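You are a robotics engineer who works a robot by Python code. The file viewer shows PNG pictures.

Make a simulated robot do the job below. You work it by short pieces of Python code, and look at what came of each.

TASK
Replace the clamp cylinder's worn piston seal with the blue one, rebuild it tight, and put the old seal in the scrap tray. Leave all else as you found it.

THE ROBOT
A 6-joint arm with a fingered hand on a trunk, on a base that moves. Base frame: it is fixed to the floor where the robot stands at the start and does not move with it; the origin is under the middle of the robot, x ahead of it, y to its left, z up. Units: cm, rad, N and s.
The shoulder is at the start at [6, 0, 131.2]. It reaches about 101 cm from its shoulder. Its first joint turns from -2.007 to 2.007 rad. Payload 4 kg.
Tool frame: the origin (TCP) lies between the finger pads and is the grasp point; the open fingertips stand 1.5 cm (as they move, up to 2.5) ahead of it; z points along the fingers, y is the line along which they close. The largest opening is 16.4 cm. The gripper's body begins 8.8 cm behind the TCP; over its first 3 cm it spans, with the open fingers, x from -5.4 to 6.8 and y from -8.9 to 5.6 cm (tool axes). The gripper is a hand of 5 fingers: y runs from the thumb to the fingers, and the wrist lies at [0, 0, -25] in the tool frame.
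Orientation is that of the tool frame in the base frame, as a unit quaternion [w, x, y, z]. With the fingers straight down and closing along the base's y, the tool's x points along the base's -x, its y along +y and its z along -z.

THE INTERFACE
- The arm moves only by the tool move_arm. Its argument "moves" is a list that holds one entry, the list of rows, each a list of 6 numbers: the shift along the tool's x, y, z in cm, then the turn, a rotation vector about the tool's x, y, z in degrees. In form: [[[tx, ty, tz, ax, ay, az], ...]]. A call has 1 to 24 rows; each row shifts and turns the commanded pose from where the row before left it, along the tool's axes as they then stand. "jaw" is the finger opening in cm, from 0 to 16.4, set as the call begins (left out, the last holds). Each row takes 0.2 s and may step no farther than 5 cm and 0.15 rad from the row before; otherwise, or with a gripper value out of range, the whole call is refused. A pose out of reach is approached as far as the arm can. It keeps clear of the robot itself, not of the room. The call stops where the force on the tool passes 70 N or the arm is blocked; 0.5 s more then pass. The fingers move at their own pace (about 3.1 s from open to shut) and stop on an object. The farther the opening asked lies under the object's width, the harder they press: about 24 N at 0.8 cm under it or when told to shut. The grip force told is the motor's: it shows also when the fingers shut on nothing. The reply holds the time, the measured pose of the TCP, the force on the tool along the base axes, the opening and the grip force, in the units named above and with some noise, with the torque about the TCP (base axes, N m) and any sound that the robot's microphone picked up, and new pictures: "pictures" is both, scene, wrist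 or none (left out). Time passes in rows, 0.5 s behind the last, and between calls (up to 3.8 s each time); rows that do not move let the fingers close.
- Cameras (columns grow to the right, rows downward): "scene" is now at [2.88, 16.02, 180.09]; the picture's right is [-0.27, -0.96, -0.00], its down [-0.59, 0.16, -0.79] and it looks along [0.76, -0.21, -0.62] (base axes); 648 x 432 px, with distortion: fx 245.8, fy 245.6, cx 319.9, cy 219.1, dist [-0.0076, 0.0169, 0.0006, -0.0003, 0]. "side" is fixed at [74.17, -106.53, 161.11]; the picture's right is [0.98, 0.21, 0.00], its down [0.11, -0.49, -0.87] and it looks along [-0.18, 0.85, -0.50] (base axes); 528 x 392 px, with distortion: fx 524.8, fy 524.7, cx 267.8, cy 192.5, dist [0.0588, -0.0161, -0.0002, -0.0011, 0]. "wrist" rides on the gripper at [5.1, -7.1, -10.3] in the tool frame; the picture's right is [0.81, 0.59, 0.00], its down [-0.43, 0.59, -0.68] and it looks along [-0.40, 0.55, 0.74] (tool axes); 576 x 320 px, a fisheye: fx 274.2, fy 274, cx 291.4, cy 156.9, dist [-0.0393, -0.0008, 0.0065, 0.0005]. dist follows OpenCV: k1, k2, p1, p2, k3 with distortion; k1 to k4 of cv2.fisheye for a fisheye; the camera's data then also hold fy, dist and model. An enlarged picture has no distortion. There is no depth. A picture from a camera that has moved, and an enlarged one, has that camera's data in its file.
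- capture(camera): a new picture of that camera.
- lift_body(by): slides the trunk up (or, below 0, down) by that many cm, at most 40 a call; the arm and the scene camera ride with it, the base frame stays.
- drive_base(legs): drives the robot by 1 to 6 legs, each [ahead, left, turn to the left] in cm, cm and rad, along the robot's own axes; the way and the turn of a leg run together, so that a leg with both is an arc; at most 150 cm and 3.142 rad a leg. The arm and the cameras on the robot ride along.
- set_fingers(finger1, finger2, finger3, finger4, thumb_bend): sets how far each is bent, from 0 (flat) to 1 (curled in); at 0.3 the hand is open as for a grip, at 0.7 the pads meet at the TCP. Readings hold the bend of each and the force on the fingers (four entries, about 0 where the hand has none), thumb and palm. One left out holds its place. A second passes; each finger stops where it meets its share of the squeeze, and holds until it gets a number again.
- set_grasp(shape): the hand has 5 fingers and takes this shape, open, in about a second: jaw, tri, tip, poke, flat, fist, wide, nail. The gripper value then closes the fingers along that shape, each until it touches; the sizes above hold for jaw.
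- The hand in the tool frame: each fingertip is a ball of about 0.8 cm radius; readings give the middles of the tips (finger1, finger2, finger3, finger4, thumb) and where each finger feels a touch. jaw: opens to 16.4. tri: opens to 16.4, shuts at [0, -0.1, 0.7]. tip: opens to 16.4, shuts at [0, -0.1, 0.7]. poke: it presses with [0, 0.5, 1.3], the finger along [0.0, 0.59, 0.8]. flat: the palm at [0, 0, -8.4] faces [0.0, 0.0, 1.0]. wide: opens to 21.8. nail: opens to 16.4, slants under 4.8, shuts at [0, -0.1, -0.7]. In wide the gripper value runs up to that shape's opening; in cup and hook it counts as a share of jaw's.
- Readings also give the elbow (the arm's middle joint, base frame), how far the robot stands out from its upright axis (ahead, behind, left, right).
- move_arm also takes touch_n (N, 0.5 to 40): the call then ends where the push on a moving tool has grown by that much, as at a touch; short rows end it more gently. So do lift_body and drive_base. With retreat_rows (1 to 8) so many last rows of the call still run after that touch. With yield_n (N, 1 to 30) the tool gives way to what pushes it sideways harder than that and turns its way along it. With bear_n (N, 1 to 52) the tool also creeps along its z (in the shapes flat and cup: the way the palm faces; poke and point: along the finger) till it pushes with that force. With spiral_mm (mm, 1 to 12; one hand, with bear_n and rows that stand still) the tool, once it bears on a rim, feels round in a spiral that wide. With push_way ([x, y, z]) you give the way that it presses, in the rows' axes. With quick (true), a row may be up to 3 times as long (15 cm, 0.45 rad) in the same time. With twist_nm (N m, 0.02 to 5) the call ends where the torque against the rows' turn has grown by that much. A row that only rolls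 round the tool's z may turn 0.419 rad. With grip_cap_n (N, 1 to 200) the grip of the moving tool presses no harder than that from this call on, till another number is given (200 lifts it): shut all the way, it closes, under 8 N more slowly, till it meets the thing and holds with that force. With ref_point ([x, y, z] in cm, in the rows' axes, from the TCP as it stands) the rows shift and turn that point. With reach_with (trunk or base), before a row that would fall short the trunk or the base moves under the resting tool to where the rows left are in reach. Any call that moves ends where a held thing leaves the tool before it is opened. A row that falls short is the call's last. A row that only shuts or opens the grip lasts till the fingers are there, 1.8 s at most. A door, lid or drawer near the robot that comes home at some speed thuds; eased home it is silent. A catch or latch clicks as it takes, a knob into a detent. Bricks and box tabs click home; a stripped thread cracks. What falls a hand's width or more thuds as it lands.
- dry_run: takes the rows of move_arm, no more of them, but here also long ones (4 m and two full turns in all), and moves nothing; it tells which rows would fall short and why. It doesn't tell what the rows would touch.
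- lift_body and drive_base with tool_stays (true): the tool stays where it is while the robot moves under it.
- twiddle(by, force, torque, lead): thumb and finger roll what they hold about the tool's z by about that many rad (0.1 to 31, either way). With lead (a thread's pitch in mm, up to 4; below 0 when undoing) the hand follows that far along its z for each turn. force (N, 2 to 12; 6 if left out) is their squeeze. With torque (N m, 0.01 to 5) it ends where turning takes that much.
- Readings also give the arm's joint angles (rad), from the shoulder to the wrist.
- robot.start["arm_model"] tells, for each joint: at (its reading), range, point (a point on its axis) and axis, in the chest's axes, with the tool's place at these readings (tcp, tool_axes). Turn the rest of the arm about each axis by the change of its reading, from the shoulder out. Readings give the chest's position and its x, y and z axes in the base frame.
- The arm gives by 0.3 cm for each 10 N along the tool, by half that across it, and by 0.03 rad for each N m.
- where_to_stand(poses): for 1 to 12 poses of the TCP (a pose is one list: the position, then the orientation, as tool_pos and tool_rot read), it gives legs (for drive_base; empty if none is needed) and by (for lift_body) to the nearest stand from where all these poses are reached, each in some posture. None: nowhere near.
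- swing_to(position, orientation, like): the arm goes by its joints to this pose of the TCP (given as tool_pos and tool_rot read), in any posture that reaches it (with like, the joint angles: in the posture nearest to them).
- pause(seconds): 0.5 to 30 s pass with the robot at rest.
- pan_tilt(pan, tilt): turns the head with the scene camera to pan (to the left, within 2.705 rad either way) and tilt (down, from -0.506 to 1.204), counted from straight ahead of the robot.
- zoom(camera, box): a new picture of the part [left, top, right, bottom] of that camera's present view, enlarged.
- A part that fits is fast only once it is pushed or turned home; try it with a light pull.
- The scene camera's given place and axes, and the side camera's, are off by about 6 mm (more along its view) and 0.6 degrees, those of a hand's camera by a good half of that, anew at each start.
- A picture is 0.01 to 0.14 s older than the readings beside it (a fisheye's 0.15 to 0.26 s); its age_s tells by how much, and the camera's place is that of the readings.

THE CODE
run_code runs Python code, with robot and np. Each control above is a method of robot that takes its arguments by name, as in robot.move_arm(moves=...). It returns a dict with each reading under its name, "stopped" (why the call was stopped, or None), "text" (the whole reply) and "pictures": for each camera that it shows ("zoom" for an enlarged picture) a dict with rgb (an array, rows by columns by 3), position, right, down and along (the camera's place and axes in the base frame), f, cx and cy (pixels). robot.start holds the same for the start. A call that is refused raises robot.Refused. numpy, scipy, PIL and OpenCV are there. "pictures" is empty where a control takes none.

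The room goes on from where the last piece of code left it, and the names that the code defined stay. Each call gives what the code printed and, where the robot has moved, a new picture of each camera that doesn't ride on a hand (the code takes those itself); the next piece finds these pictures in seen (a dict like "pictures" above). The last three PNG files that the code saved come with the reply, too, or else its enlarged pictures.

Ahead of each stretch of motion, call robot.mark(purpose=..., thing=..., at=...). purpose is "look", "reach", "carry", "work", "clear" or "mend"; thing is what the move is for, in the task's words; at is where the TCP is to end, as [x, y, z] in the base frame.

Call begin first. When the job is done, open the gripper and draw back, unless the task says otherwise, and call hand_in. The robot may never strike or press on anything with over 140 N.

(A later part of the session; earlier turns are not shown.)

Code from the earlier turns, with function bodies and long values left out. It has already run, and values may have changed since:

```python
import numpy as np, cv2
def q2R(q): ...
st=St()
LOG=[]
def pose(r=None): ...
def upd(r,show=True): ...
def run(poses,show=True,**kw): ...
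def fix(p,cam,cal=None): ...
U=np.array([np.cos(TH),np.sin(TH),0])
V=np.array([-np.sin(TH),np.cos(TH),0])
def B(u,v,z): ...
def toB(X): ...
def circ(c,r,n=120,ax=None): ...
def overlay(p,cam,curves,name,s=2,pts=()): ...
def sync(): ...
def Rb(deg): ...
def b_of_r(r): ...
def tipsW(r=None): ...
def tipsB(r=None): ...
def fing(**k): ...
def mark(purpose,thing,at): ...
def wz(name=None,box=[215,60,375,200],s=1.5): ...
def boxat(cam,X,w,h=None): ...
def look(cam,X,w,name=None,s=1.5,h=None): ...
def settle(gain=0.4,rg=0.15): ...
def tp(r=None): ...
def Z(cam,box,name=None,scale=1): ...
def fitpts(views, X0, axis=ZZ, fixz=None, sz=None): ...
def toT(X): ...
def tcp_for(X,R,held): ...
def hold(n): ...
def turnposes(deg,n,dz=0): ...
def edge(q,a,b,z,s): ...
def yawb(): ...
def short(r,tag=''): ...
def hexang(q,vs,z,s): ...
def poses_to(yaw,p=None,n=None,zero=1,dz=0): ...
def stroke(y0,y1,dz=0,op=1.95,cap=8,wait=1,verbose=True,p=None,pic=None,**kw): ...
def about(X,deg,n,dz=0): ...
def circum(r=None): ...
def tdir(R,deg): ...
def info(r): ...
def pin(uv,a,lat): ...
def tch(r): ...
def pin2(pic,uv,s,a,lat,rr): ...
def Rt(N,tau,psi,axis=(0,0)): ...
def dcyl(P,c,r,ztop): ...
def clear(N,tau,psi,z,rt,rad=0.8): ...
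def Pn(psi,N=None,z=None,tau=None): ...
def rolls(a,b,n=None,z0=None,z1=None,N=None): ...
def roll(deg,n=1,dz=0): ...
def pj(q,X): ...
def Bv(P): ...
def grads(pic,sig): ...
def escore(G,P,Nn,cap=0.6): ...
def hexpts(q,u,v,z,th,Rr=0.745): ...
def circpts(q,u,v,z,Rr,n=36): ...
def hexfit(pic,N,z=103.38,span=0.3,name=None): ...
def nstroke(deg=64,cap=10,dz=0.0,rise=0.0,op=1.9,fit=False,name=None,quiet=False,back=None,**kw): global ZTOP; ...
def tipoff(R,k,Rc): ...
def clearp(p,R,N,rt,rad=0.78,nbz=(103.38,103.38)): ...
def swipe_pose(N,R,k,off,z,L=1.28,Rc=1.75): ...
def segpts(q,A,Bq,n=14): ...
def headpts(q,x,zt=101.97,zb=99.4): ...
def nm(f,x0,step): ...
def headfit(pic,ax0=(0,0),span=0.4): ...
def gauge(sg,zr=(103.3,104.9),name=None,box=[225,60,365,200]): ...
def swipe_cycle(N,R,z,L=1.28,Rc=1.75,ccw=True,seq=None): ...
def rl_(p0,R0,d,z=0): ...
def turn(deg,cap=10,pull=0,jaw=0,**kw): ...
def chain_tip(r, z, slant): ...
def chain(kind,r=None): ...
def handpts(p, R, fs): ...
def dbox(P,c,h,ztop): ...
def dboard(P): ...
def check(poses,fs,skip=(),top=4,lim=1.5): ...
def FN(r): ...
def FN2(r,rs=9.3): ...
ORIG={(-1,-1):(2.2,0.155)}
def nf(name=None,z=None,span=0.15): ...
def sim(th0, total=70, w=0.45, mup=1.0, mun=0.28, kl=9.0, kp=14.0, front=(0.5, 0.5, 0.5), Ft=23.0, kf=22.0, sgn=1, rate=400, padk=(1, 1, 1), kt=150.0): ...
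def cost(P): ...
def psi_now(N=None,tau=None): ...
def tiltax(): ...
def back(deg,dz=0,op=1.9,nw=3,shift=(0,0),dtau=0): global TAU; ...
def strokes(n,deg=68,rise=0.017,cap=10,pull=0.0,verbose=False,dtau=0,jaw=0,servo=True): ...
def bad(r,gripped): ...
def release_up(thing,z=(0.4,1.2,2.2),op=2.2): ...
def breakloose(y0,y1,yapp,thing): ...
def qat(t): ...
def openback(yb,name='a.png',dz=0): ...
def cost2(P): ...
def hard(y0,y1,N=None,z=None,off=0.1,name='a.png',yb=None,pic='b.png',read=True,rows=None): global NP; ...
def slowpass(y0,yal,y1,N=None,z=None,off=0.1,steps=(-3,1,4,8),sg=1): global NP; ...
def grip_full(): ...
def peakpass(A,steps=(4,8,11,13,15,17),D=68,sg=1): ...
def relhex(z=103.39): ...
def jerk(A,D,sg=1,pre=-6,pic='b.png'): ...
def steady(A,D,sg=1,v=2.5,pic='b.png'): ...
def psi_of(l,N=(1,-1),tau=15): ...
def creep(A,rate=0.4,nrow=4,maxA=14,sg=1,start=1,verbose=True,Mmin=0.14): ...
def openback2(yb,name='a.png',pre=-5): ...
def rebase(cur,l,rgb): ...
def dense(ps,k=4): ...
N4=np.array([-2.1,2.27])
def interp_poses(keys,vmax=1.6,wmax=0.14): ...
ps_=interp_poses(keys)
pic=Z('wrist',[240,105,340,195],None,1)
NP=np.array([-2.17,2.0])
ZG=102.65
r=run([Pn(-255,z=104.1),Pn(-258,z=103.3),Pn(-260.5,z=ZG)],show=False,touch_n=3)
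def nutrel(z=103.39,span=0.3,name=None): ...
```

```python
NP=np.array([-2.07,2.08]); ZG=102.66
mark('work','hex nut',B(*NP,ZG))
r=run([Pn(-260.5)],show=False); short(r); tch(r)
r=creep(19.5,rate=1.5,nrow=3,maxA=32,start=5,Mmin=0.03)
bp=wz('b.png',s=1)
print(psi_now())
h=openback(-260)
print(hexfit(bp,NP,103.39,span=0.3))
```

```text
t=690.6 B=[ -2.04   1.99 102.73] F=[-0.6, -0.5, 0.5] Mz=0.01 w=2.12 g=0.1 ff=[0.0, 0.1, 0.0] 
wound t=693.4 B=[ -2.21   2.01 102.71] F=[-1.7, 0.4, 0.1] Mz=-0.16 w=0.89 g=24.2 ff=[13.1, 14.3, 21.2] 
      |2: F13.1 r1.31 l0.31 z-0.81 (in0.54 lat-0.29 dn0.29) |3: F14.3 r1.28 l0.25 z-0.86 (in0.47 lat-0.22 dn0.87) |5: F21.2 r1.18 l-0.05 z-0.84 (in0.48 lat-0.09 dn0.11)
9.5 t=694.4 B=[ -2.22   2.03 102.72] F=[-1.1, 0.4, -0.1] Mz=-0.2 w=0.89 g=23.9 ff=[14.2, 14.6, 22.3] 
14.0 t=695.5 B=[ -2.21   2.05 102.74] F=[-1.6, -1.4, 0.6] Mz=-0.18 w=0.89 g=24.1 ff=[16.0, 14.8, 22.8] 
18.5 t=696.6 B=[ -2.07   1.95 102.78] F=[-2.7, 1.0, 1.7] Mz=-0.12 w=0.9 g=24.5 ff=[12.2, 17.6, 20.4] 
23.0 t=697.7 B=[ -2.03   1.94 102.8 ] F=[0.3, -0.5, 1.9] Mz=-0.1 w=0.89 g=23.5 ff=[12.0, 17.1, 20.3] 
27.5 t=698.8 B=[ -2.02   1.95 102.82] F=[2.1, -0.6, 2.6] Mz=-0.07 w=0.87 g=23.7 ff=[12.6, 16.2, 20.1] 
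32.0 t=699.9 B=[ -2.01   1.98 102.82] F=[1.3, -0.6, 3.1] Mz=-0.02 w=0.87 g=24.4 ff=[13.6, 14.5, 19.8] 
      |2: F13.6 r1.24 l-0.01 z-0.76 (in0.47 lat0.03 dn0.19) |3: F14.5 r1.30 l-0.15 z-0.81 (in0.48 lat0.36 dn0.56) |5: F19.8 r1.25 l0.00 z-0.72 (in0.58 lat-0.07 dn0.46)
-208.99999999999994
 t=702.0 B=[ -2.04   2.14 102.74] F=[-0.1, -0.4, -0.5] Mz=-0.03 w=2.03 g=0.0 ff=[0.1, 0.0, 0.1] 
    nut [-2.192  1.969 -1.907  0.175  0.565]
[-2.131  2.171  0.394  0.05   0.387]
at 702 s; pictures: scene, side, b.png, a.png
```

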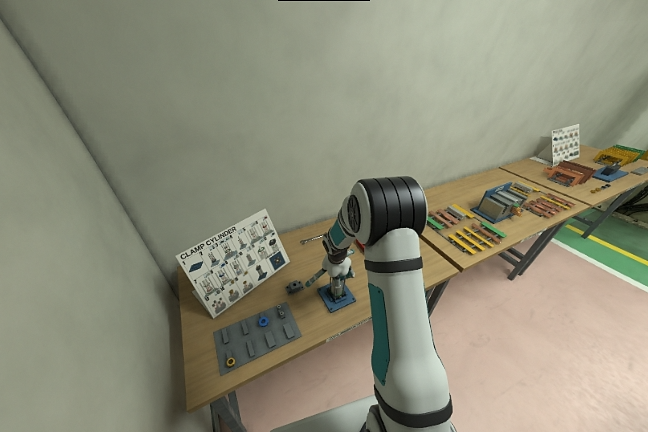

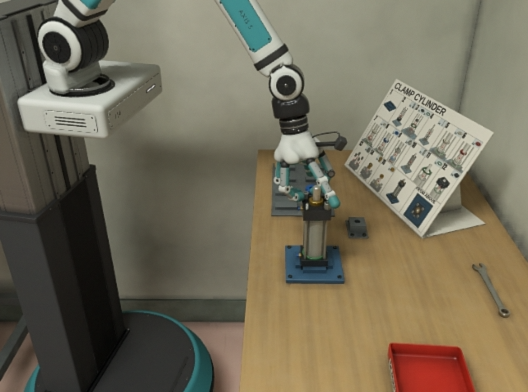

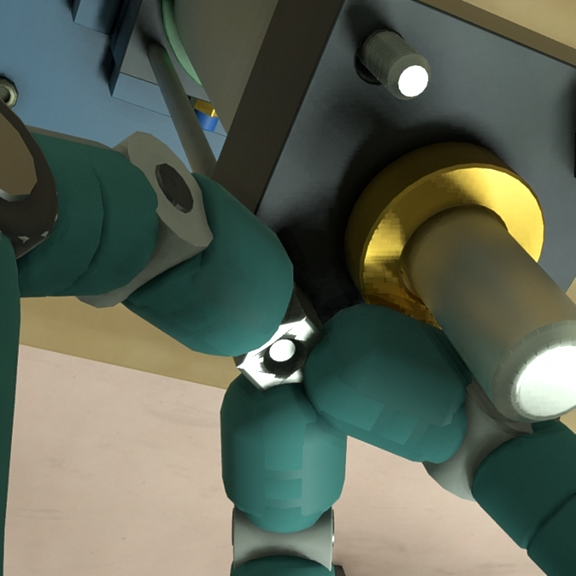

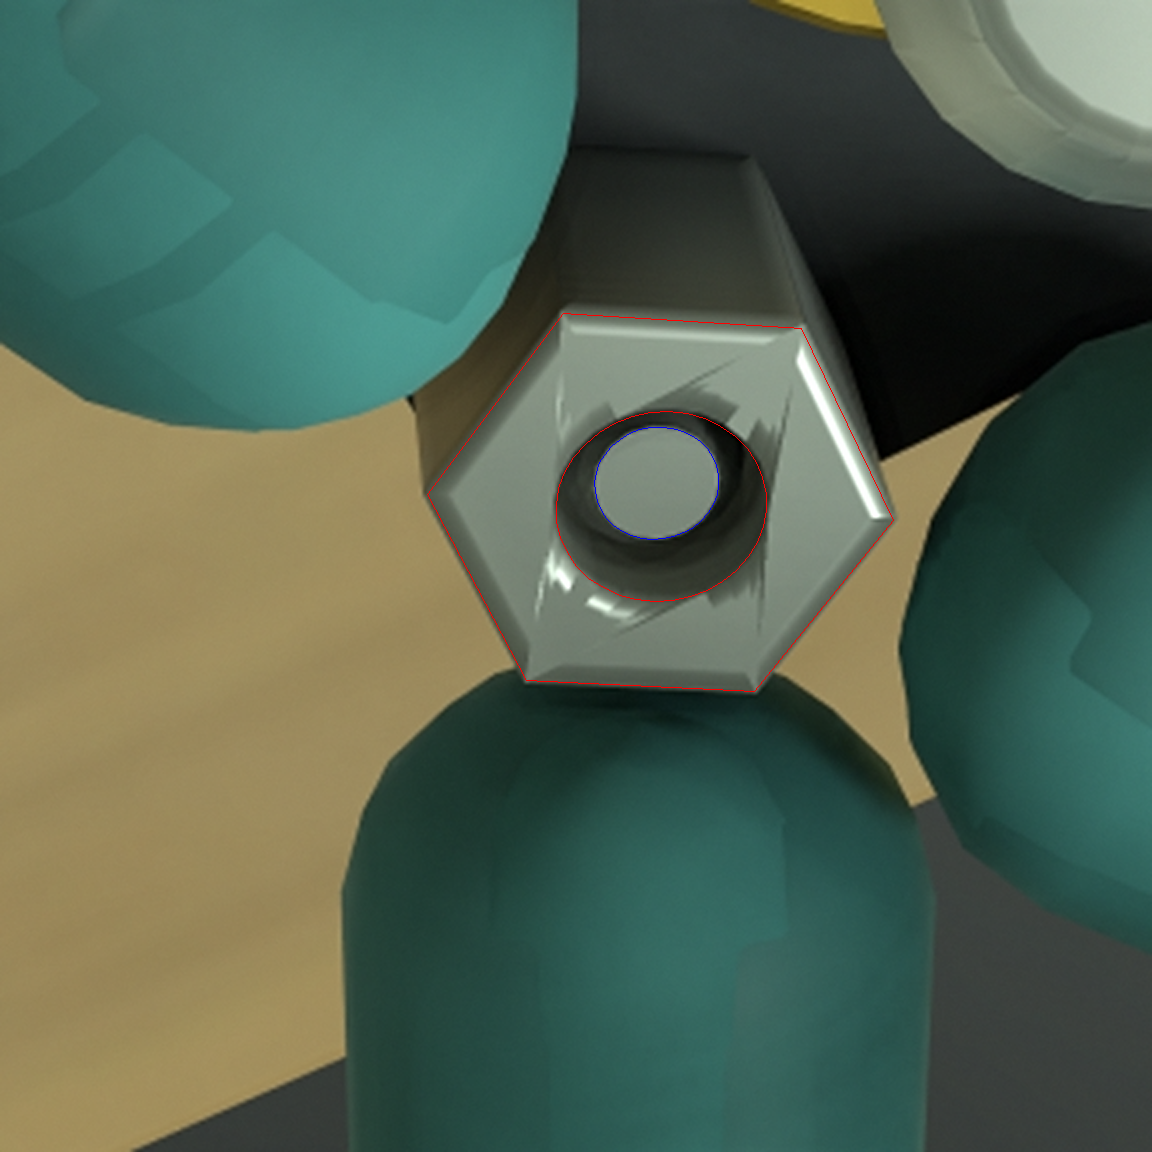

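```python
def show_log(t0,t1):
  for l in LOG:
    if not(t0<=l['time_s']<=t1): continue
    p=toB(np.array(l['tool_pos'])); f=np.array(l['force']); m=np.array(l['moment']); R=q2R(l['tool_rot'])
    y=R[:,1]; psi=np.degrees(np.arctan2(y@V,y@U))-90; tilt=np.degrees(np.arccos(-R[2,2]))
    print(f"{l['time_s']:6.1f} {l['shape'][:4]} psi{(psi+300)%360-300:6.0f} t{tilt:3.0f} B{p.round(1).tolist()} F({f@U:4.1f},{f@V:4.1f},{f[2]:4.1f}) Mz{m[2]:5.2f} g{l['grasp_force']:4.1f} w{l['grip_width']:.1f} ff{[round(l['finger forces'][i]) for i in (1,2,4)]}",'S' if l['stopped'] else '', *[x for x in l['text'].split('\n') if x.startswith('heard')])
show_log(115,262)
```

```text
0.7) Mz-0.06 g 5.9 w0.3 ff[5, 4, 7] 
 142.5 tip psi     2 t  0 B[2.3, 2.1, 103.7] F( 0.7, 0.3, 0.1) Mz 0.02 g 0.1 w2.0 ff[0, 0, 0] 
 144.2 tip psi    49 t  0 B[2.2, 2.2, 103.7] F( 0.5, 1.0, 0.0) Mz-0.07 g 7.0 w1.1 ff[6, 3, 6] 
 146.1 tip psi     2 t  0 B[2.1, 1.9, 103.7] F( 0.5, 0.2,-0.5) Mz 0.01 g 0.1 w1.9 ff[0, 0, 0] 
 147.8 tip psi    49 t  0 B[2.2, 2.1, 103.7] F( 0.0, 2.6, 0.0) Mz-0.09 g 8.2 w1.0 ff[7, 4, 6] 
 149.8 tip psi     2 t  0 B[2.3, 2.1, 103.9] F( 0.0, 1.0,-0.4) Mz 0.01 g 0.0 w2.0 ff[0, 0, 0] 
 151.5 tip psi    49 t  0 B[2.3, 2.2, 103.8] F( 0.7, 1.6,-0.5) Mz-0.05 g 7.8 w1.2 ff[6, 4, 6] 
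 153.5 tip psi     2 t  0 B[2.1, 2.1, 103.8] F( 0.5, 0.6, 0.1) Mz 0.00 g 0.1 w2.0 ff[0, 0, 0] 
 155.2 tip psi    49 t  0 B[2.2, 2.3, 103.8] F( 0.0, 0.0, 0.4) Mz-0.07 g 6.9 w0.9 ff[6, 4, 7] 
 157.1 tip psi     2 t  0 B[2.2, 2.2, 103.8] F(-0.1,-0.2, 0.0) Mz 0.05 g 0.0 w1.9 ff[0, 0, 0] 
 158.8 tip psi    49 t  0 B[2.2, 2.2, 103.8] F( 1.2, 2.5, 0.4) Mz-0.09 g 8.5 w0.8 ff[7, 5, 8] 
 161.0 tip psi     2 t  0 B[2.1, 2.1, 103.9] F(-0.4,-0.3, 0.3) Mz 0.03 g 0.0 w1.8 ff[0, 0, 0] 
 161.7 tip psi    -3 t  0 B[2.1, 2.0, 103.6] F( 0.4, 0.0, 0.4) Mz-0.01 g 0.0 w1.9 ff[0, 0, 0] 
 164.1 tip psi    -3 t  0 B[2.1, 2.0, 103.6] F( 0.1, 1.0, 0.6) Mz-0.04 g12.2 w0.7 ff[6, 7, 7] 
 164.9 tip psi    12 t  0 B[2.2, 2.0, 103.6] F(-1.8, 0.6,-0.6) Mz-0.08 g16.6 w0.7 ff[5, 7, 9] 
 165.6 tip psi    24 t  0 B[2.2, 2.0, 103.6] F(-2.3, 1.7, 0.7) Mz-0.08 g17.4 w0.7 ff[7, 10, 14] 
 166.3 tip psi    36 t  0 B[2.1, 2.0, 103.7] F(-3.1,-2.8, 1.3) Mz-0.04 g17.1 w0.7 ff[4, 12, 14] 
 167.0 tip psi    48 t  0 B[2.3, 1.8, 103.8] F(-1.9,-2.7, 1.6) Mz-0.08 g17.1 w0.6 ff[15, 12, 14] 
 169.2 tip psi    15 t  0 B[2.3, 2.2, 103.8] F(-0.8,-1.0,-1.4) Mz 0.02 g 0.1 w2.0 ff[0, 0, 0] 
 170.3 tip psi     2 t  0 B[2.4, 2.3, 103.7] F( 0.1, 0.3,-0.1) Mz 0.00 g 0.1 w1.9 ff[0, 0, 0] 
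 172.6 tip psi    49 t  0 B[2.5, 2.6, 104.0] F( 4.2, 3.2, 2.7) Mz-0.05 g 0.0 w0.1 ff[0, 0, 0] 
 175.3 tip psi     2 t  0 B[2.2, 2.2, 103.9] F(-0.2, 0.0, 0.3) Mz-0.01 g 0.0 w2.0 ff[0, 0, 0] 
 177.6 tip psi    49 t  0 B[2.4, 2.4, 103.8] F( 1.6, 2.6, 0.4) Mz-0.02 g12.1 w0.7 ff[7, 4, 8] 
 179.7 tip psi     2 t  0 B[2.3, 2.3, 103.7] F( 0.8, 0.4, 0.6) Mz 0.00 g 0.0 w2.0 ff[0, 0, 0] 
 180.5 tip psi     2 t  0 B[2.0, 1.9, 105.2] F( 0.1,-0.0, 0.1) Mz-0.03 g 0.0 w2.0 ff[0, 0, 0] 
 182.2 tip psi    -3 t  0 B[2.0, 1.9, 105.3] F(-0.7,-0.8, 0.1) Mz-0.01 g 0.1 w0.5 ff[0, 0, 0] 
 183.9 tip psi    -3 t  0 B[2.2, 2.0, 104.8] F(-3.5, 4.0,25.0) Mz 0.00 g 0.0 w0.4 ff[21, 9, 0] 
 184.8 tip psi    12 t  0 B[2.2, 2.1, 104.9] F(-4.4, 4.1,30.8) Mz-0.05 g 0.0 w0.3 ff[25, 12, 0] 
 185.7 tip psi    27 t  0 B[2.2, 1.9, 104.0] F(-1.0,-0.4, 5.5) Mz 0.03 g 0.0 w0.3 ff[4, 0, 8] 
 186.9 tip psi    42 t  0 B[1.9, 1.9, 103.6] F(-1.1,-0.6, 7.7) Mz-0.06 g 0.2 w0.5 ff[2, 1, 1] 
 188.1 tip psi    57 t  1 B[2.1, 1.7, 103.6] F(-7.7,-1.6,44.1) Mz-0.32 g 0.1 w0.5 ff[0, 0, 0] 
 193.1 tip psi    27 t  0 B[2.3, 2.3, 105.8] F(-0.1, 0.1, 0.5) Mz 0.01 g 0.1 w2.1 ff[0, 0, 0] 
 193.6 tip psi    27 t  0 B[2.3, 2.3, 105.8] F(-0.7,-0.7, 0.4) Mz 0.01 g 0.0 w2.1 ff[0, 0, 0] 
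 194.5 nail psi    27 t  0 B[2.3, 2.3, 105.8] F( 0.6, 0.7, 0.0) Mz 0.00 g 0.0 w15.7 ff[0, 0, 0] 
 199.5 nail psi    27 t  0 B[2.3, 2.3, 105.7] F(-0.4,-0.0,-0.1) Mz-0.02 g 0.1 w2.2 ff[0, 0, 0] 
 200.4 tip psi    27 t  0 B[2.3, 2.3, 105.7] F( 0.2, 0.9,-0.1) Mz 0.02 g 0.0 w15.4 ff[0, 0, 0] 
 203.1 tip psi  -134 t  0 B[2.3, 2.3, 108.5] F(-0.2, 0.0, 0.1) Mz 0.01 g 3.0 w3.2 ff[0, 0, 0] 
 204.5 tip psi  -134 t  0 B[2.5, 2.2, 105.5] F(-1.0, 0.9, 0.5) Mz-0.03 g 0.2 w2.0 ff[0, 0, 0] 
 205.1 tip psi  -134 t  0 B[2.5, 2.2, 105.6] F(-0.5,-0.6,-0.4) Mz-0.02 g 0.1 w2.0 ff[0, 0, 0] 
 206.2 tip psi  -137 t  0 B[2.0, 2.2, 103.7] F(-0.4, 0.2, 0.7) Mz-0.01 g 0.1 w2.0 ff[0, 0, 0] 
 207.9 tip psi  -137 t  0 B[2.0, 2.4, 103.9] F(-1.3, 1.3, 1.5) Mz-0.02 g15.8 w0.0 ff[11, 11, 14] 
 208.6 tip psi  -122 t  0 B[1.9, 2.5, 104.0] F(-2.3, 3.9, 8.5) Mz 0.05 g20.3 w0.0 ff[0, 1, 0] 
 211.4 tip psi  -122 t  0 B[1.9, 2.6, 104.2] F(-1.4, 3.1, 5.7) Mz 0.01 g 0.1 w2.0 ff[2, 10, 0] 
 215.3 tip psi  -122 t  0 B[0.1, 3.2, 106.4] F( 0.4, 0.0,-0.7) Mz 0.04 g 0.1 w2.0 ff[0, 0, 0] 
 217.2 tip psi  -137 t  0 B[2.5, 1.8, 105.7] F( 0.3, 0.4, 0.6) Mz 0.03 g 0.1 w3.0 ff[0, 0, 0] 
 217.7 tip psi  -137 t  0 B[2.5, 1.8, 105.7] F( 0.1,-0.2,-0.4) Mz 0.02 g 0.0 w3.0 ff[0, 0, 0] 
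 219.3 tip psi  -138 t  0 B[2.6, 1.7, 103.7] F( 0.3, 1.3, 3.9) Mz-0.02 g 0.0 w2.9 ff[0, 5, 0] 
 220.8 tip psi  -138 t  0 B[2.8, 1.8, 104.0] F( 2.8,-0.1, 2.1) Mz 0.00 g 2.9 w0.8 ff[4, 2, 3] 
 222.5 tip psi  -124 t  0 B[2.6, 2.0, 103.6] F(-0.3, 2.0,-0.2) Mz 0.01 g 0.1 w0.0 ff[0, 0, 0] S
 224.3 tip psi  -124 t  0 B[2.7, 2.0, 103.6] F(-0.3, 0.6, 1.6) Mz 0.01 g 0.1 w2.8 ff[0, 0, 0] 
 226.3 tip psi  -144 t  0 B[2.2, 2.0, 105.5] F( 0.4, 0.9, 0.7) Mz 0.01 g 0.0 w2.8 ff[0, 0, 0] 
 226.8 tip psi  -144 t  0 B[2.2, 2.0, 105.5] F( 0.8,-0.2, 0.7) Mz-0.02 g 0.0 w2.8 ff[0, 0, 0] 
 228.1 fing psi  -144 t  0 B[2.2, 2.0, 105.5] F( 0.7, 0.3,-0.7) Mz-0.02 g 0.0 w10.3 ff[0, 0, 0] 
 228.6 fing psi  -144 t  0 B[2.2, 2.0, 105.5] F( 0.6,-0.2, 0.0) Mz 0.00 g 0.1 w10.3 ff[0, 0, 0] 
 229.5 fing psi  -144 t  0 B[2.2, 2.0, 105.5] F(-0.3, 0.5,-0.4) Mz 0.03 g 0.0 w10.2 ff[0, 0, 0] 
 230.3 fing psi  -144 t  0 B[1.9, 2.3, 104.9] F( 0.0, 0.6, 0.5) Mz 0.03 g 0.0 w10.2 ff[0, 0, 0] 
 231.4 fing psi  -144 t  0 B[2.0, 2.2, 104.9] F(-0.3,-1.1,13.9) Mz-0.01 g 5.6 w10.2 ff[11, 0, 0] 
 232.4 fing psi  -144 t  1 B[2.1, 2.2, 104.7] F(-0.6,-1.9,37.9) Mz 0.02 g29.2 w10.2 ff[20, 20, 17] 
 233.2 fing psi  -132 t  1 B[2.1, 2.3, 104.8] F(-0.6, 0.9,41.3) Mz-0.08 g34.6 w10.2 ff[20, 20, 28] 
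 234.0 fing psi  -118 t  1 B[2.1, 2.2, 104.7] F(-1.0, 2.3,40.2) Mz-0.08 g24.4 w10.2 ff[0, 20, 28] 
 234.9 fing psi  -105 t  1 B[2.1, 2.2, 104.6] F(-0.7, 2.5,40.2) Mz-0.09 g32.3 w10.2 ff[19, 19, 27] 
 235.7 fing psi   -92 t  1 B[2.0, 2.5, 104.6] F( 0.3, 4.1,42.9) Mz-0.05 g33.4 w10.2 ff[23, 18, 27] 
 237.0 fing psi   -92 t  0 B[1.8, 2.0, 104.9] F(-0.6,-0.3, 0.7) Mz 0.02 g 0.0 w10.2 ff[0, 0, 0] S
 238.0 fing psi  -146 t  0 B[1.8, 2.0, 104.9] F(-0.6, 0.1, 0.3) Mz 0.00 g 0.5 w10.2 ff[0, 0, 0] 
 238.5 fing psi  -146 t  0 B[1.8, 2.1, 104.9] F( 1.3,-0.2, 0.4) Mz 0.04 g 0.1 w10.2 ff[0, 0, 0] 
 239.4 tip psi  -140 t  0 B[2.0, 2.1, 105.4] F(-0.2,-0.4, 0.0) Mz 0.02 g 0.1 w2.0 ff[0, 0, 0] 
 240.5 tip psi  -136 t  0 B[2.1, 2.1, 103.7] F(-0.5, 0.0,-0.4) Mz 0.03 g 0.0 w2.1 ff[0, 0, 0] 
 242.0 tip psi  -136 t  0 B[2.1, 2.2, 103.7] F(-0.0, 1.3, 0.2) Mz-0.03 g 5.5 w0.8 ff[2, 3, 5] 
 243.1 tip psi  -101 t  0 B[2.1, 2.1, 103.7] F(-0.6,-1.5,-1.3) Mz-0.04 g 6.1 w0.7 ff[3, 2, 4] 
 244.8 tip psi  -101 t  0 B[2.1, 2.1, 103.7] F( 0.4, 0.0,-0.2) Mz 0.01 g 0.0 w2.0 ff[0, 0, 0] 
 246.1 fing psi  -101 t  0 B[2.1, 2.1, 103.7] F( 0.4, 0.0,-0.8) Mz 0.00 g 0.0 w8.0 ff[0, 0, 0] 
 248.0 fing psi  -162 t  0 B[1.9, 2.1, 103.8] F( 0.5,-0.3, 0.9) Mz-0.03 g 0.1 w2.2 ff[0, 0, 0] 
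 249.3 fing psi  -162 t  0 B[2.0, 2.1, 103.8] F(-2.1,-0.7,11.5) Mz 0.03 g 1.9 w0.3 ff[2, 0, 1] 
 250.7 fing psi  -162 t  0 B[2.0, 2.1, 103.8] F( 0.7, 0.4,-0.3) Mz 0.00 g 8.4 w0.2 ff[9, 0, 8] 
 251.6 fing psi  -150 t  0 B[2.0, 2.2, 103.8] F( 0.1, 1.3, 0.0) Mz-0.01 g 7.4 w0.2 ff[7, 0, 8] 
 252.5 fing psi  -138 t  0 B[2.2, 2.1, 103.7] F(-2.7, 5.7,12.2) Mz-0.01 g 7.8 w0.2 ff[7, 0, 8] 
 252.9 fing psi  -138 t  0 B[2.0, 2.2, 103.7] F( 0.7, 1.8, 0.0) Mz-0.04 g 7.9 w0.2 ff[9, 0, 8] 
 253.8 nail psi  -138 t  0 B[2.0, 2.1, 103.9] F(-0.6,-0.3, 0.1) Mz-0.01 g 0.0 w15.5 ff[0, 0, 0] 
 257.3 nail psi  -117 t  0 B[2.1, 2.2, 104.4] F(-0.0,-0.1, 0.1) Mz-0.01 g 0.0 w2.6 ff[0, 0, 0] 
 257.8 nail psi  -117 t  0 B[2.1, 2.2, 104.4] F(-0.2,-0.4, 0.2) Mz-0.02 g 0.0 w2.6 ff[0, 0, 0] 
 259.0 nail psi  -118 t  0 B[2.2, 2.3, 102.6] F( 0.5,-0.3,-0.6) Mz 0.02 g 0.0 w2.3 ff[0, 0, 0] 
 260.3 nail psi  -118 t  0 B[2.2, 2.3, 102.6] F( 0.4,-0.4, 1.0) Mz 0.00 g 7.4 w0.9 ff[3, 6, 6] 
 260.8 nail psi  -118 t  0 B[2.2, 2.3, 102.6] F( 2.4,-0.6, 0.2) Mz-0.02 g 8.8 w0.9 ff[3, 6, 6] 
 261.5 nail psi  -118 t  0 B[2.2, 2.3, 102.6] F( 1.7,-0.2, 0.3) Mz-0.03 g15.4 w0.9 ff[6, 10, 12]
at 702 s; pictures: none, as the robot has not moved
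```

```python
show_log(261,305)
print('....')
ts=[l['time_s'] for l in LOG if 380<l['time_s']<470 and abs(l['moment'][2])>0.085]
print(ts)
show_log(ts[0]-12,ts[0]+24)
```

```text
261.5 nail psi  -118 t  0 B[2.2, 2.3, 102.6] F( 1.7,-0.2, 0.3) Mz-0.03 g15.4 w0.9 ff[6, 10, 12] 
 262.1 nail psi  -118 t  0 B[2.2, 2.3, 102.6] F( 0.9,-0.4, 0.1) Mz-0.02 g23.6 w0.8 ff[10, 15, 20] 
 262.8 nail psi  -112 t  0 B[2.2, 2.3, 102.6] F( 1.8, 2.0, 0.1) Mz-0.07 g23.7 w0.8 ff[10, 16, 21] 
 263.4 nail psi  -106 t  0 B[2.1, 2.4, 102.6] F( 0.8, 2.0,-0.3) Mz-0.10 g24.4 w0.8 ff[11, 15, 22] 
 263.9 nail psi  -106 t  0 B[2.1, 2.4, 102.6] F( 0.5, 1.9, 0.6) Mz-0.10 g24.2 w0.9 ff[10, 15, 22] 
 264.6 nail psi  -102 t  0 B[2.1, 2.3, 102.6] F( 0.5, 2.0, 0.7) Mz-0.20 g24.3 w0.8 ff[11, 15, 26] 
 265.3 nail psi   -97 t  0 B[2.2, 2.4, 102.7] F(-0.2, 3.1, 2.3) Mz-0.46 g24.3 w0.8 ff[10, 16, 42] 
 266.0 nail psi  -110 t  0 B[2.1, 2.3, 102.6] F( 1.7, 2.6,-0.8) Mz-0.07 g23.5 w0.8 ff[13, 14, 22] 
 266.7 nail psi  -117 t  0 B[2.1, 2.3, 102.6] F( 1.5, 0.1, 0.2) Mz-0.03 g 0.1 w1.0 ff[0, 1, 1] 
 267.5 nail psi  -117 t  0 B[2.1, 2.3, 102.6] F(-0.3,-0.5,-0.5) Mz 0.01 g 0.0 w2.1 ff[0, 0, 0] 
 269.1 nail psi  -154 t 15 B[2.2, 2.3, 102.8] F( 0.1,-0.5, 0.5) Mz 0.00 g 0.1 w2.0 ff[0, 0, 0] 
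 270.4 nail psi  -154 t 15 B[2.2, 2.3, 102.8] F( 0.1,-0.4, 0.4) Mz 0.01 g17.2 w1.1 ff[9, 9, 14] 
 271.3 nail psi  -130 t 15 B[2.2, 2.2, 102.8] F( 0.0,-0.8, 0.4) Mz-0.07 g23.2 w1.0 ff[9, 11, 14] 
 272.2 nail psi  -107 t 15 B[2.1, 2.3, 102.7] F( 0.7, 2.2,-0.4) Mz-0.07 g21.8 w0.9 ff[8, 11, 16] 
 273.2 nail psi   -85 t 15 B[2.1, 2.4, 102.8] F(-1.2, 2.0, 1.4) Mz-0.07 g23.8 w0.8 ff[11, 14, 24] 
 275.3 nail psi  -154 t 15 B[2.2, 2.2, 102.8] F(-0.1, 0.3, 1.2) Mz 0.01 g 0.0 w2.0 ff[0, 0, 0] 
 275.8 nail psi  -153 t 15 B[2.2, 2.3, 102.8] F(-0.3,-0.1,-1.0) Mz 0.01 g 0.0 w2.0 ff[0, 0, 0] 
 277.7 nail psi   -85 t 15 B[2.2, 2.3, 102.8] F(-0.3, 2.3, 0.3) Mz 0.01 g24.1 w0.8 ff[11, 16, 22] 
 279.8 nail psi  -154 t 15 B[2.2, 2.3, 102.7] F(-0.3, 0.8,-0.3) Mz 0.00 g 0.0 w2.0 ff[0, 0, 0] 
 281.5 nail psi   -85 t 15 B[2.2, 2.4, 102.7] F( 0.1, 2.1, 1.5) Mz-0.03 g18.8 w1.0 ff[10, 16, 22] 
 283.6 nail psi  -154 t 15 B[2.2, 2.3, 102.7] F(-0.6, 0.2,-0.1) Mz-0.02 g 0.0 w2.0 ff[0, 0, 0] 
 285.7 nail psi   -85 t 15 B[2.1, 2.3, 102.8] F(-0.4, 1.8, 2.2) Mz-0.02 g23.6 w0.9 ff[11, 14, 23] 
 287.9 nail psi  -153 t 15 B[2.0, 2.2, 102.7] F(-0.6, 0.6,-0.1) Mz-0.02 g 0.0 w2.0 ff[0, 0, 0] 
 290.0 nail psi   -86 t 15 B[2.1, 2.3, 102.7] F(-2.3, 1.3, 0.8) Mz-0.04 g 9.9 w1.0 ff[5, 5, 10] 
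 292.1 nail psi  -154 t 15 B[2.1, 2.1, 102.8] F( 0.1,-0.1, 0.8) Mz-0.02 g 0.1 w1.9 ff[0, 0, 0] 
 294.0 nail psi   -86 t 15 B[2.2, 2.3, 102.8] F(-0.1,-0.1, 0.8) Mz-0.02 g 6.8 w0.8 ff[6, 7, 10] 
 296.3 nail psi  -154 t 15 B[2.1, 2.3, 102.7] F(-0.5,-0.4, 0.3) Mz 0.04 g 0.1 w1.8 ff[0, 0, 0] 
 298.2 nail psi   -86 t 15 B[2.2, 2.3, 102.8] F( 0.6, 0.5,-0.6) Mz 0.03 g 7.1 w1.0 ff[5, 6, 10] 
 300.3 nail psi  -154 t 15 B[2.2, 2.3, 102.8] F( 0.1,-0.5, 0.3) Mz 0.02 g 0.1 w1.9 ff[0, 0, 0] 
 302.2 nail psi   -85 t 15 B[2.2, 2.3, 102.8] F( 1.6, 1.1, 0.3) Mz-0.02 g 8.7 w0.9 ff[5, 8, 10] 
 304.3 nail psi  -153 t 15 B[2.1, 2.3, 102.7] F( 0.8,-0.1, 0.5) Mz 0.00 g 0.1 w1.9 ff[0, 0, 0] 
....
[438.3, 449.9, 450.6, 451.3, 455.0, 455.8]
 426.8 nail psi   -82 t 15 B[1.4, 25.1, 87.7] F(-0.5, 0.2, 0.9) Mz-0.02 g 6.9 w1.0 ff[4, 4, 6] 
 428.0 nail psi   -82 t 15 B[1.5, 25.0, 87.4] F(-0.2,-0.1, 0.0) Mz-0.03 g 8.9 w1.0 ff[4, 5, 7] S
 430.0 nail psi   -82 t 15 B[1.4, 24.9, 89.8] F(-0.7,-0.3,-0.9) Mz 0.01 g 0.0 w2.2 ff[0, 0, 0] 
 434.7 nail psi  -164 t 15 B[-2.2, -2.2, 104.1] F(-0.6, 0.5, 0.2) Mz-0.01 g 0.0 w2.1 ff[0, 0, 0] 
 435.9 nail psi  -185 t 15 B[-2.1, -2.2, 102.8] F( 0.5, 0.2, 0.6) Mz-0.01 g 0.1 w2.1 ff[0, 0, 0] 
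 437.4 nail psi  -185 t 15 B[-2.1, -2.2, 102.9] F(-1.6,-0.3, 1.2) Mz-0.02 g24.2 w0.9 ff[12, 11, 20] 
 438.3 nail psi  -161 t 15 B[-1.9, -2.1, 102.8] F( 0.4, 0.8, 2.3) Mz-0.14 g24.1 w1.0 ff[11, 14, 24] 
 439.2 nail psi  -140 t 15 B[-2.1, -2.1, 103.0] F(-2.3,-0.6, 2.9) Mz-0.07 g24.6 w1.0 ff[14, 12, 23] 
 440.1 nail psi  -118 t 15 B[-2.1, -2.3, 103.0] F(-1.4,-2.5, 2.0) Mz-0.07 g24.5 w0.9 ff[17, 11, 21] 
 442.9 nail psi  -185 t 15 B[-2.0, -2.0, 102.6] F(-0.2, 0.7,-0.6) Mz 0.00 g 0.1 w2.0 ff[0, 0, 0] 
 445.0 nail psi  -118 t 15 B[-2.1, -2.0, 102.6] F(-3.2,-3.2, 0.7) Mz-0.07 g24.3 w1.0 ff[15, 9, 18] 
 446.9 nail psi  -185 t 15 B[-2.1, -2.0, 102.7] F(-0.4,-0.3, 0.8) Mz-0.01 g 0.1 w2.1 ff[0, 0, 0] 
 448.0 nail psi  -154 t 15 B[-2.2, -2.0, 102.6] F( 0.2, 0.5,-1.2) Mz-0.01 g 0.1 w2.1 ff[0, 0, 0] 
 449.9 nail psi  -115 t 15 B[-2.1, -2.0, 102.6] F(-0.4,-2.1, 0.1) Mz-0.19 g23.9 w1.0 ff[13, 13, 20] 
 450.6 nail psi  -109 t 15 B[-2.1, -2.1, 102.6] F(-1.3,-2.5, 0.8) Mz-0.18 g24.3 w1.0 ff[15, 12, 20] 
 451.3 nail psi  -105 t 15 B[-2.1, -2.1, 102.6] F( 0.8,-2.4, 0.0) Mz-0.15 g24.1 w1.0 ff[16, 12, 22] 
 453.3 nail psi  -189 t 15 B[-1.9, -2.1, 102.6] F( 0.3,-0.2, 0.1) Mz 0.00 g 0.1 w2.1 ff[0, 0, 0] 
 455.0 nail psi  -153 t 15 B[-2.0, -2.1, 102.5] F(-0.2,-2.3, 0.2) Mz-0.12 g23.7 w0.9 ff[11, 15, 18] 
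 455.8 nail psi  -135 t 15 B[-2.0, -2.1, 102.5] F(-0.1,-1.8,-0.6) Mz-0.09 g24.0 w0.9 ff[12, 15, 18] 
 456.5 nail psi  -116 t 15 B[-2.0, -2.2, 102.5] F(-2.1,-1.5,-1.3) Mz-0.04 g23.6 w0.8 ff[13, 14, 20] 
 458.3 nail psi  -185 t 15 B[-2.0, -2.1, 102.5] F( 0.1, 0.4, 0.3) Mz-0.01 g 0.1 w2.0 ff[0, 0, 0] 
 460.0 nail psi  -118 t 15 B[-2.1, -2.1, 102.7] F(-4.6,-0.9, 1.3) Mz 0.00 g13.3 w0.9 ff[7, 7, 14] 
 462.0 nail psi  -185 t 15 B[-2.1, -2.0, 102.8] F(-0.3, 0.3, 0.2) Mz 0.04 g 0.1 w1.9 ff[0, 0, 0]
at 702 s; pictures: none, as the robot has not moved
```

```python
print(ORIG)
NP=np.array([-2.1,2.03]); ZG=102.58
def brisk(rows,quick=True):
    p0,R0=st.cp.copy(),st.cR.copy()
    r=run(hold(1),jaw=0,grip_cap_n=200,show=False)
    if abs(r['force'][2])>2.8 or np.hypot(*r['force'][:2])>3.2: short(r,'!! grip'); tch(r); return r
    sg=np.sign(rows[-1])
    r=run([rl_(p0,R0,x) for x in [0.5*sg,1.5*sg]+list(rows)],show=False,quick=quick); short(r,'end'); tch(r); return r
r=run([Pn(-260.3)],show=False); short(r); tch(r)
r=brisk([24,46])
bp=wz('b.png',s=1)
h=openback(-260)
print(hexfit(bp,NP,103.39,span=0.3))
```

```text
{(-1, -1): (2.2, 0.155), (1, -1): (6.6, 0.16)}
 t=702.4 B=[ -2.09   2.03 102.54] F=[-0.2, 0.2, -0.3] Mz=-0.04 w=2.03 g=0.1 ff=[0.1, 0.0, 0.0] 
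end t=704.8 B=[ -2.02   2.1  102.63] F=[-1.8, 1.3, 0.4] Mz=-0.08 w=0.96 g=24.3 ff=[15.5, 12.9, 21.0] 
      |2: F15.5 r1.24 l0.58 z-0.88 (in0.48 lat-0.20 dn0.24) |3: F12.9 r1.22 l0.30 z-0.80 (in0.46 lat-0.11 dn0.58) |5: F21.0 r1.16 l-0.03 z-0.82 (in0.54 lat-0.01 dn0.51)
 t=706.7 B=[ -1.98   2.03 102.63] F=[0.1, 0.1, -0.3] Mz=-0.02 w=2.04 g=0.0 ff=[0.0, 0.0, 0.0] 
    nut [-1.986  2.112 -2.619  0.16   0.578]
[-2.2    2.121 -3.721  0.22   0.466]
at 707 s; pictures: scene, side, b.png, a.png
```

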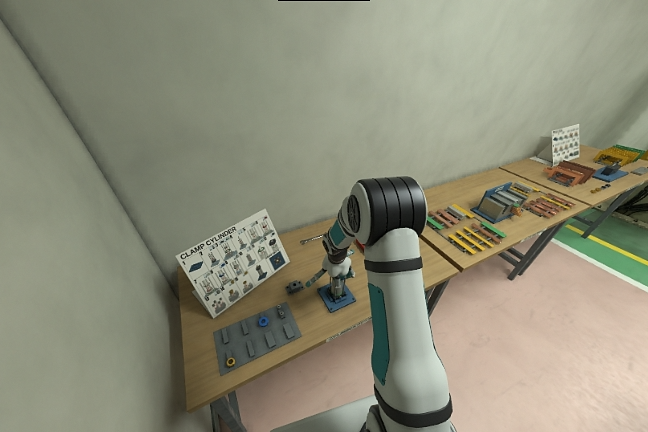

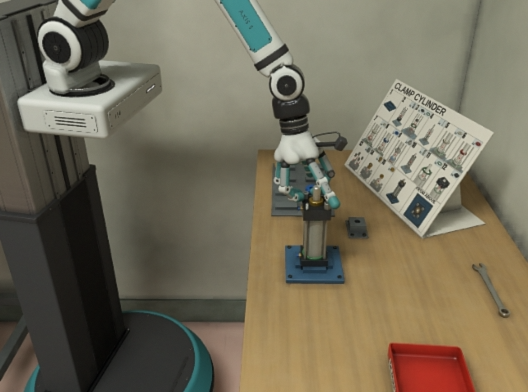

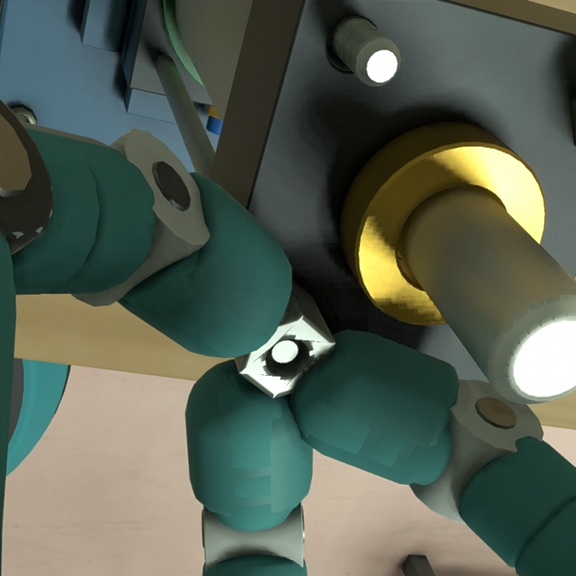

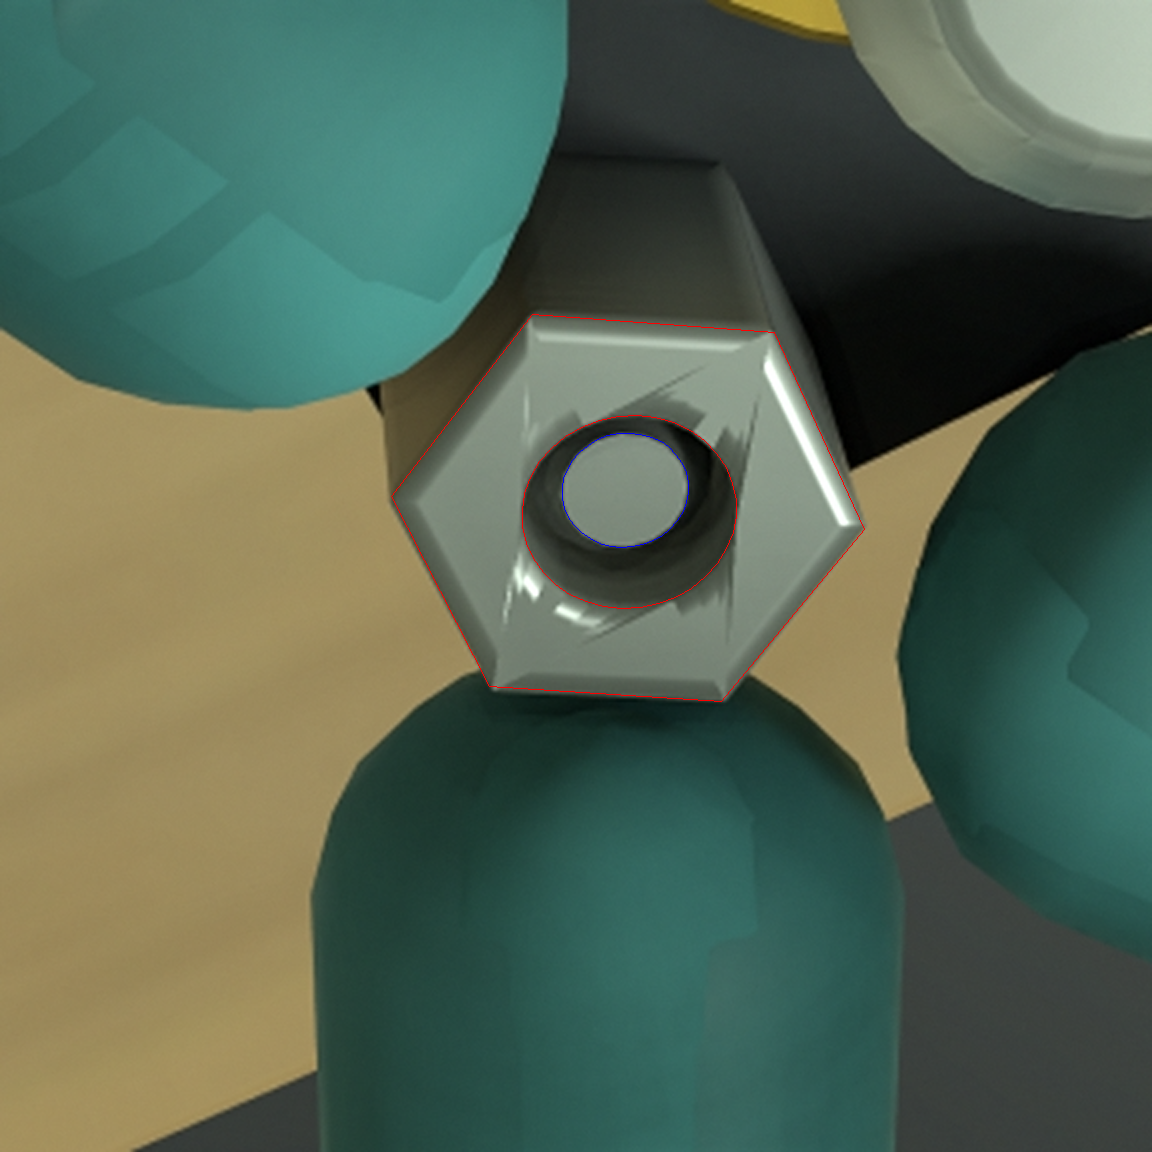

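```python
a=Z('side',[450,245,528,330],'a.png',1.6)
b=Z('scene',[290,220,345,255],'b.png',1.6)
c=Z('scene',[410,110,648,270],'c.png',1.6)
```

```text
at 707 s; pictures: a.png, b.png, c.png
```

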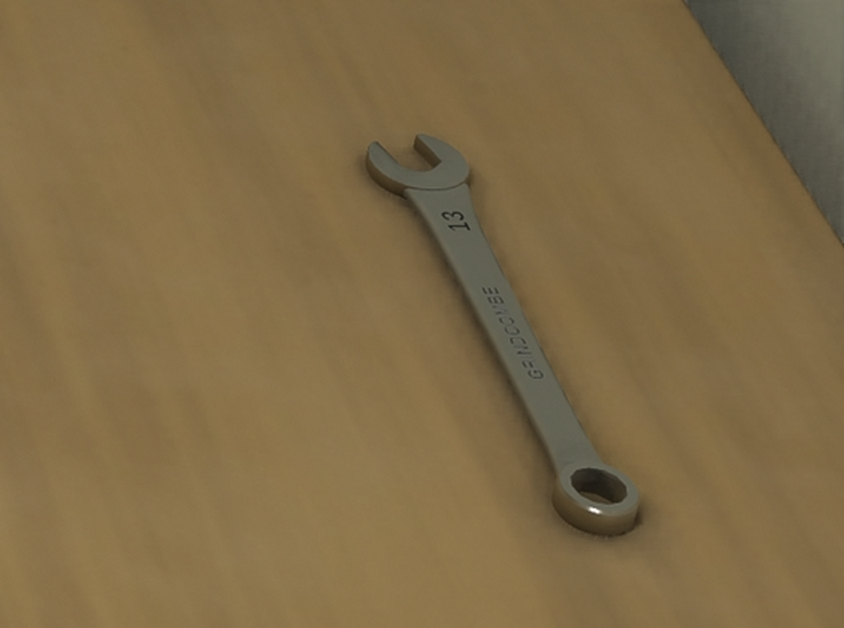

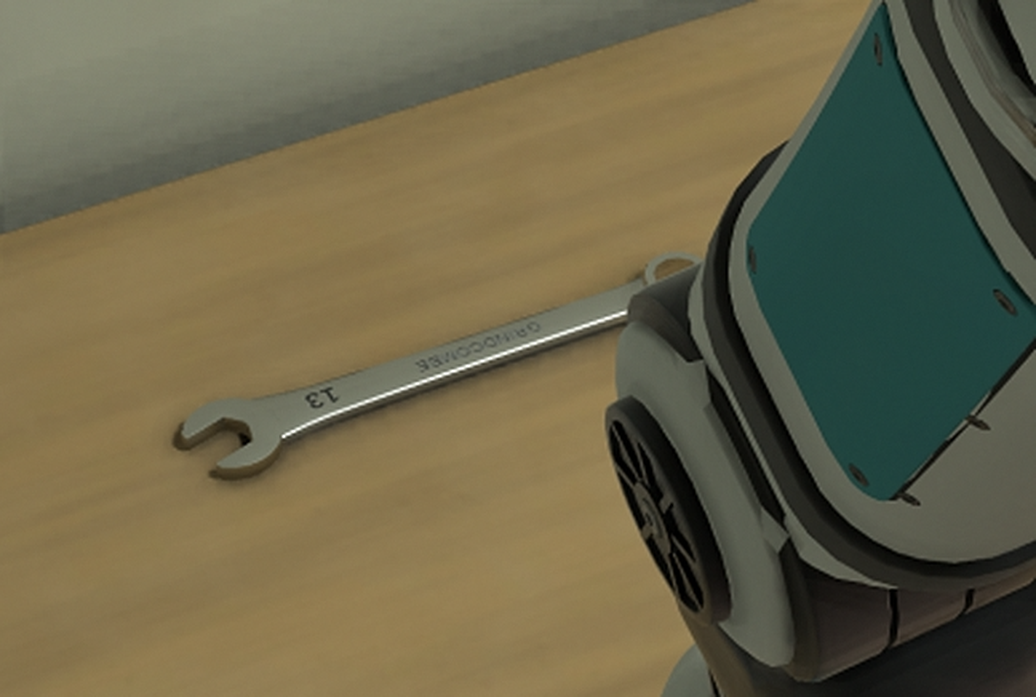

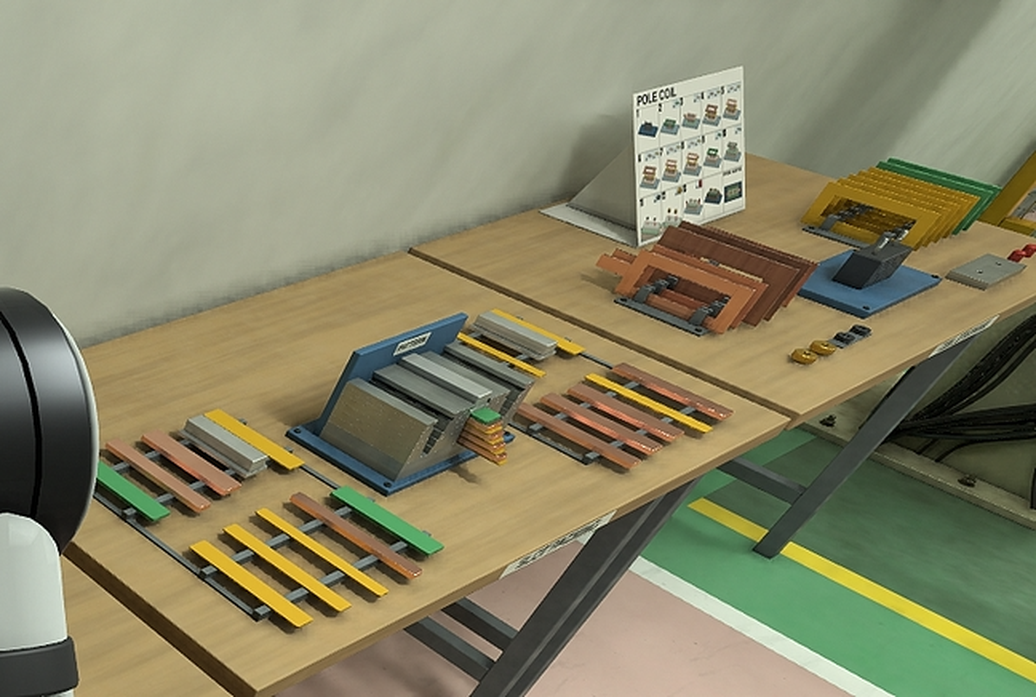

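```python
NP=np.array([-2.07,2.07]); ZG=102.62
r=run([Pn(-257)],show=False); short(r)
r=upd(robot.twiddle(by=-0.8,force=12,torque=0.45),False); print(r['text']); short(r); tch(r)
sync(); print(psi_now())
h=nf('a.png',span=0.3); wz('b.png',s=1);
```

```text
t=707.4 B=[ -2.01   1.99 102.59] F=[-0.4, -0.6, 0.1] Mz=-0.03 w=2.04 g=0.1 ff=[0.0, 0.1, 0.0] 
time_s: 714.3
tool_pos: [60.69, -8.23, 102.62]
tool_rot: [0.052, 0.977, -0.168, 0.12]
force: [-0.4, 0.8, 0.4]
mean force: [-0.34, 0.19, 0.35]
moment: [-0.01, -0.02, 0.0]
grip_width: 1.7
grasp_force: 0.0
shape: nail
bend: [0.0, 0.72, 0.71, 0.01, 0.6]
finger forces: [0.1, 0.0, 0.0, 0.1, 0.0, 0.0]
fingertips: [[11.25, -3.6, -1.0], [1.02, 1.38, -0.74], [-1.03, 1.38, -0.68], [-11.01, -3.63, -1.01], [0.02, -1.61, -0.78]]
joint angles: [0.098, 0.602, 0.0, 1.936, -0.316, 0.384, 2.093]
elbow: [29.14, -2.28, 158.25]
trunk travel left (down, up): [-84.0, 15.0]
robot x, y, heading: [0.07, 0.11, 0.001]
stands out: [73.1, 30.8, 30.8, 30.8]
chest position: [0.33, 0.06, 131.15]
chest axes: [[1.0, 0.0, -0.0017], [0.0, 1.0, -0.0006], [0.0017, 0.0006, 1.0]]
head pan, tilt: [-0.271, 0.661]
fingers rolled: -0.803
strokes: 1
 t=714.3 B=[ -2.15   2.12 102.62] F=[-0.4, 0.8, 0.4] Mz=0.0 w=1.7 g=0.0 ff=[0.0, 0.0, 0.0] 
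-210.92794703745318
    nut [-2.022  2.167 -0.451  0.17   0.539]
at 714 s; pictures: scene, side, a.png, b.png
```

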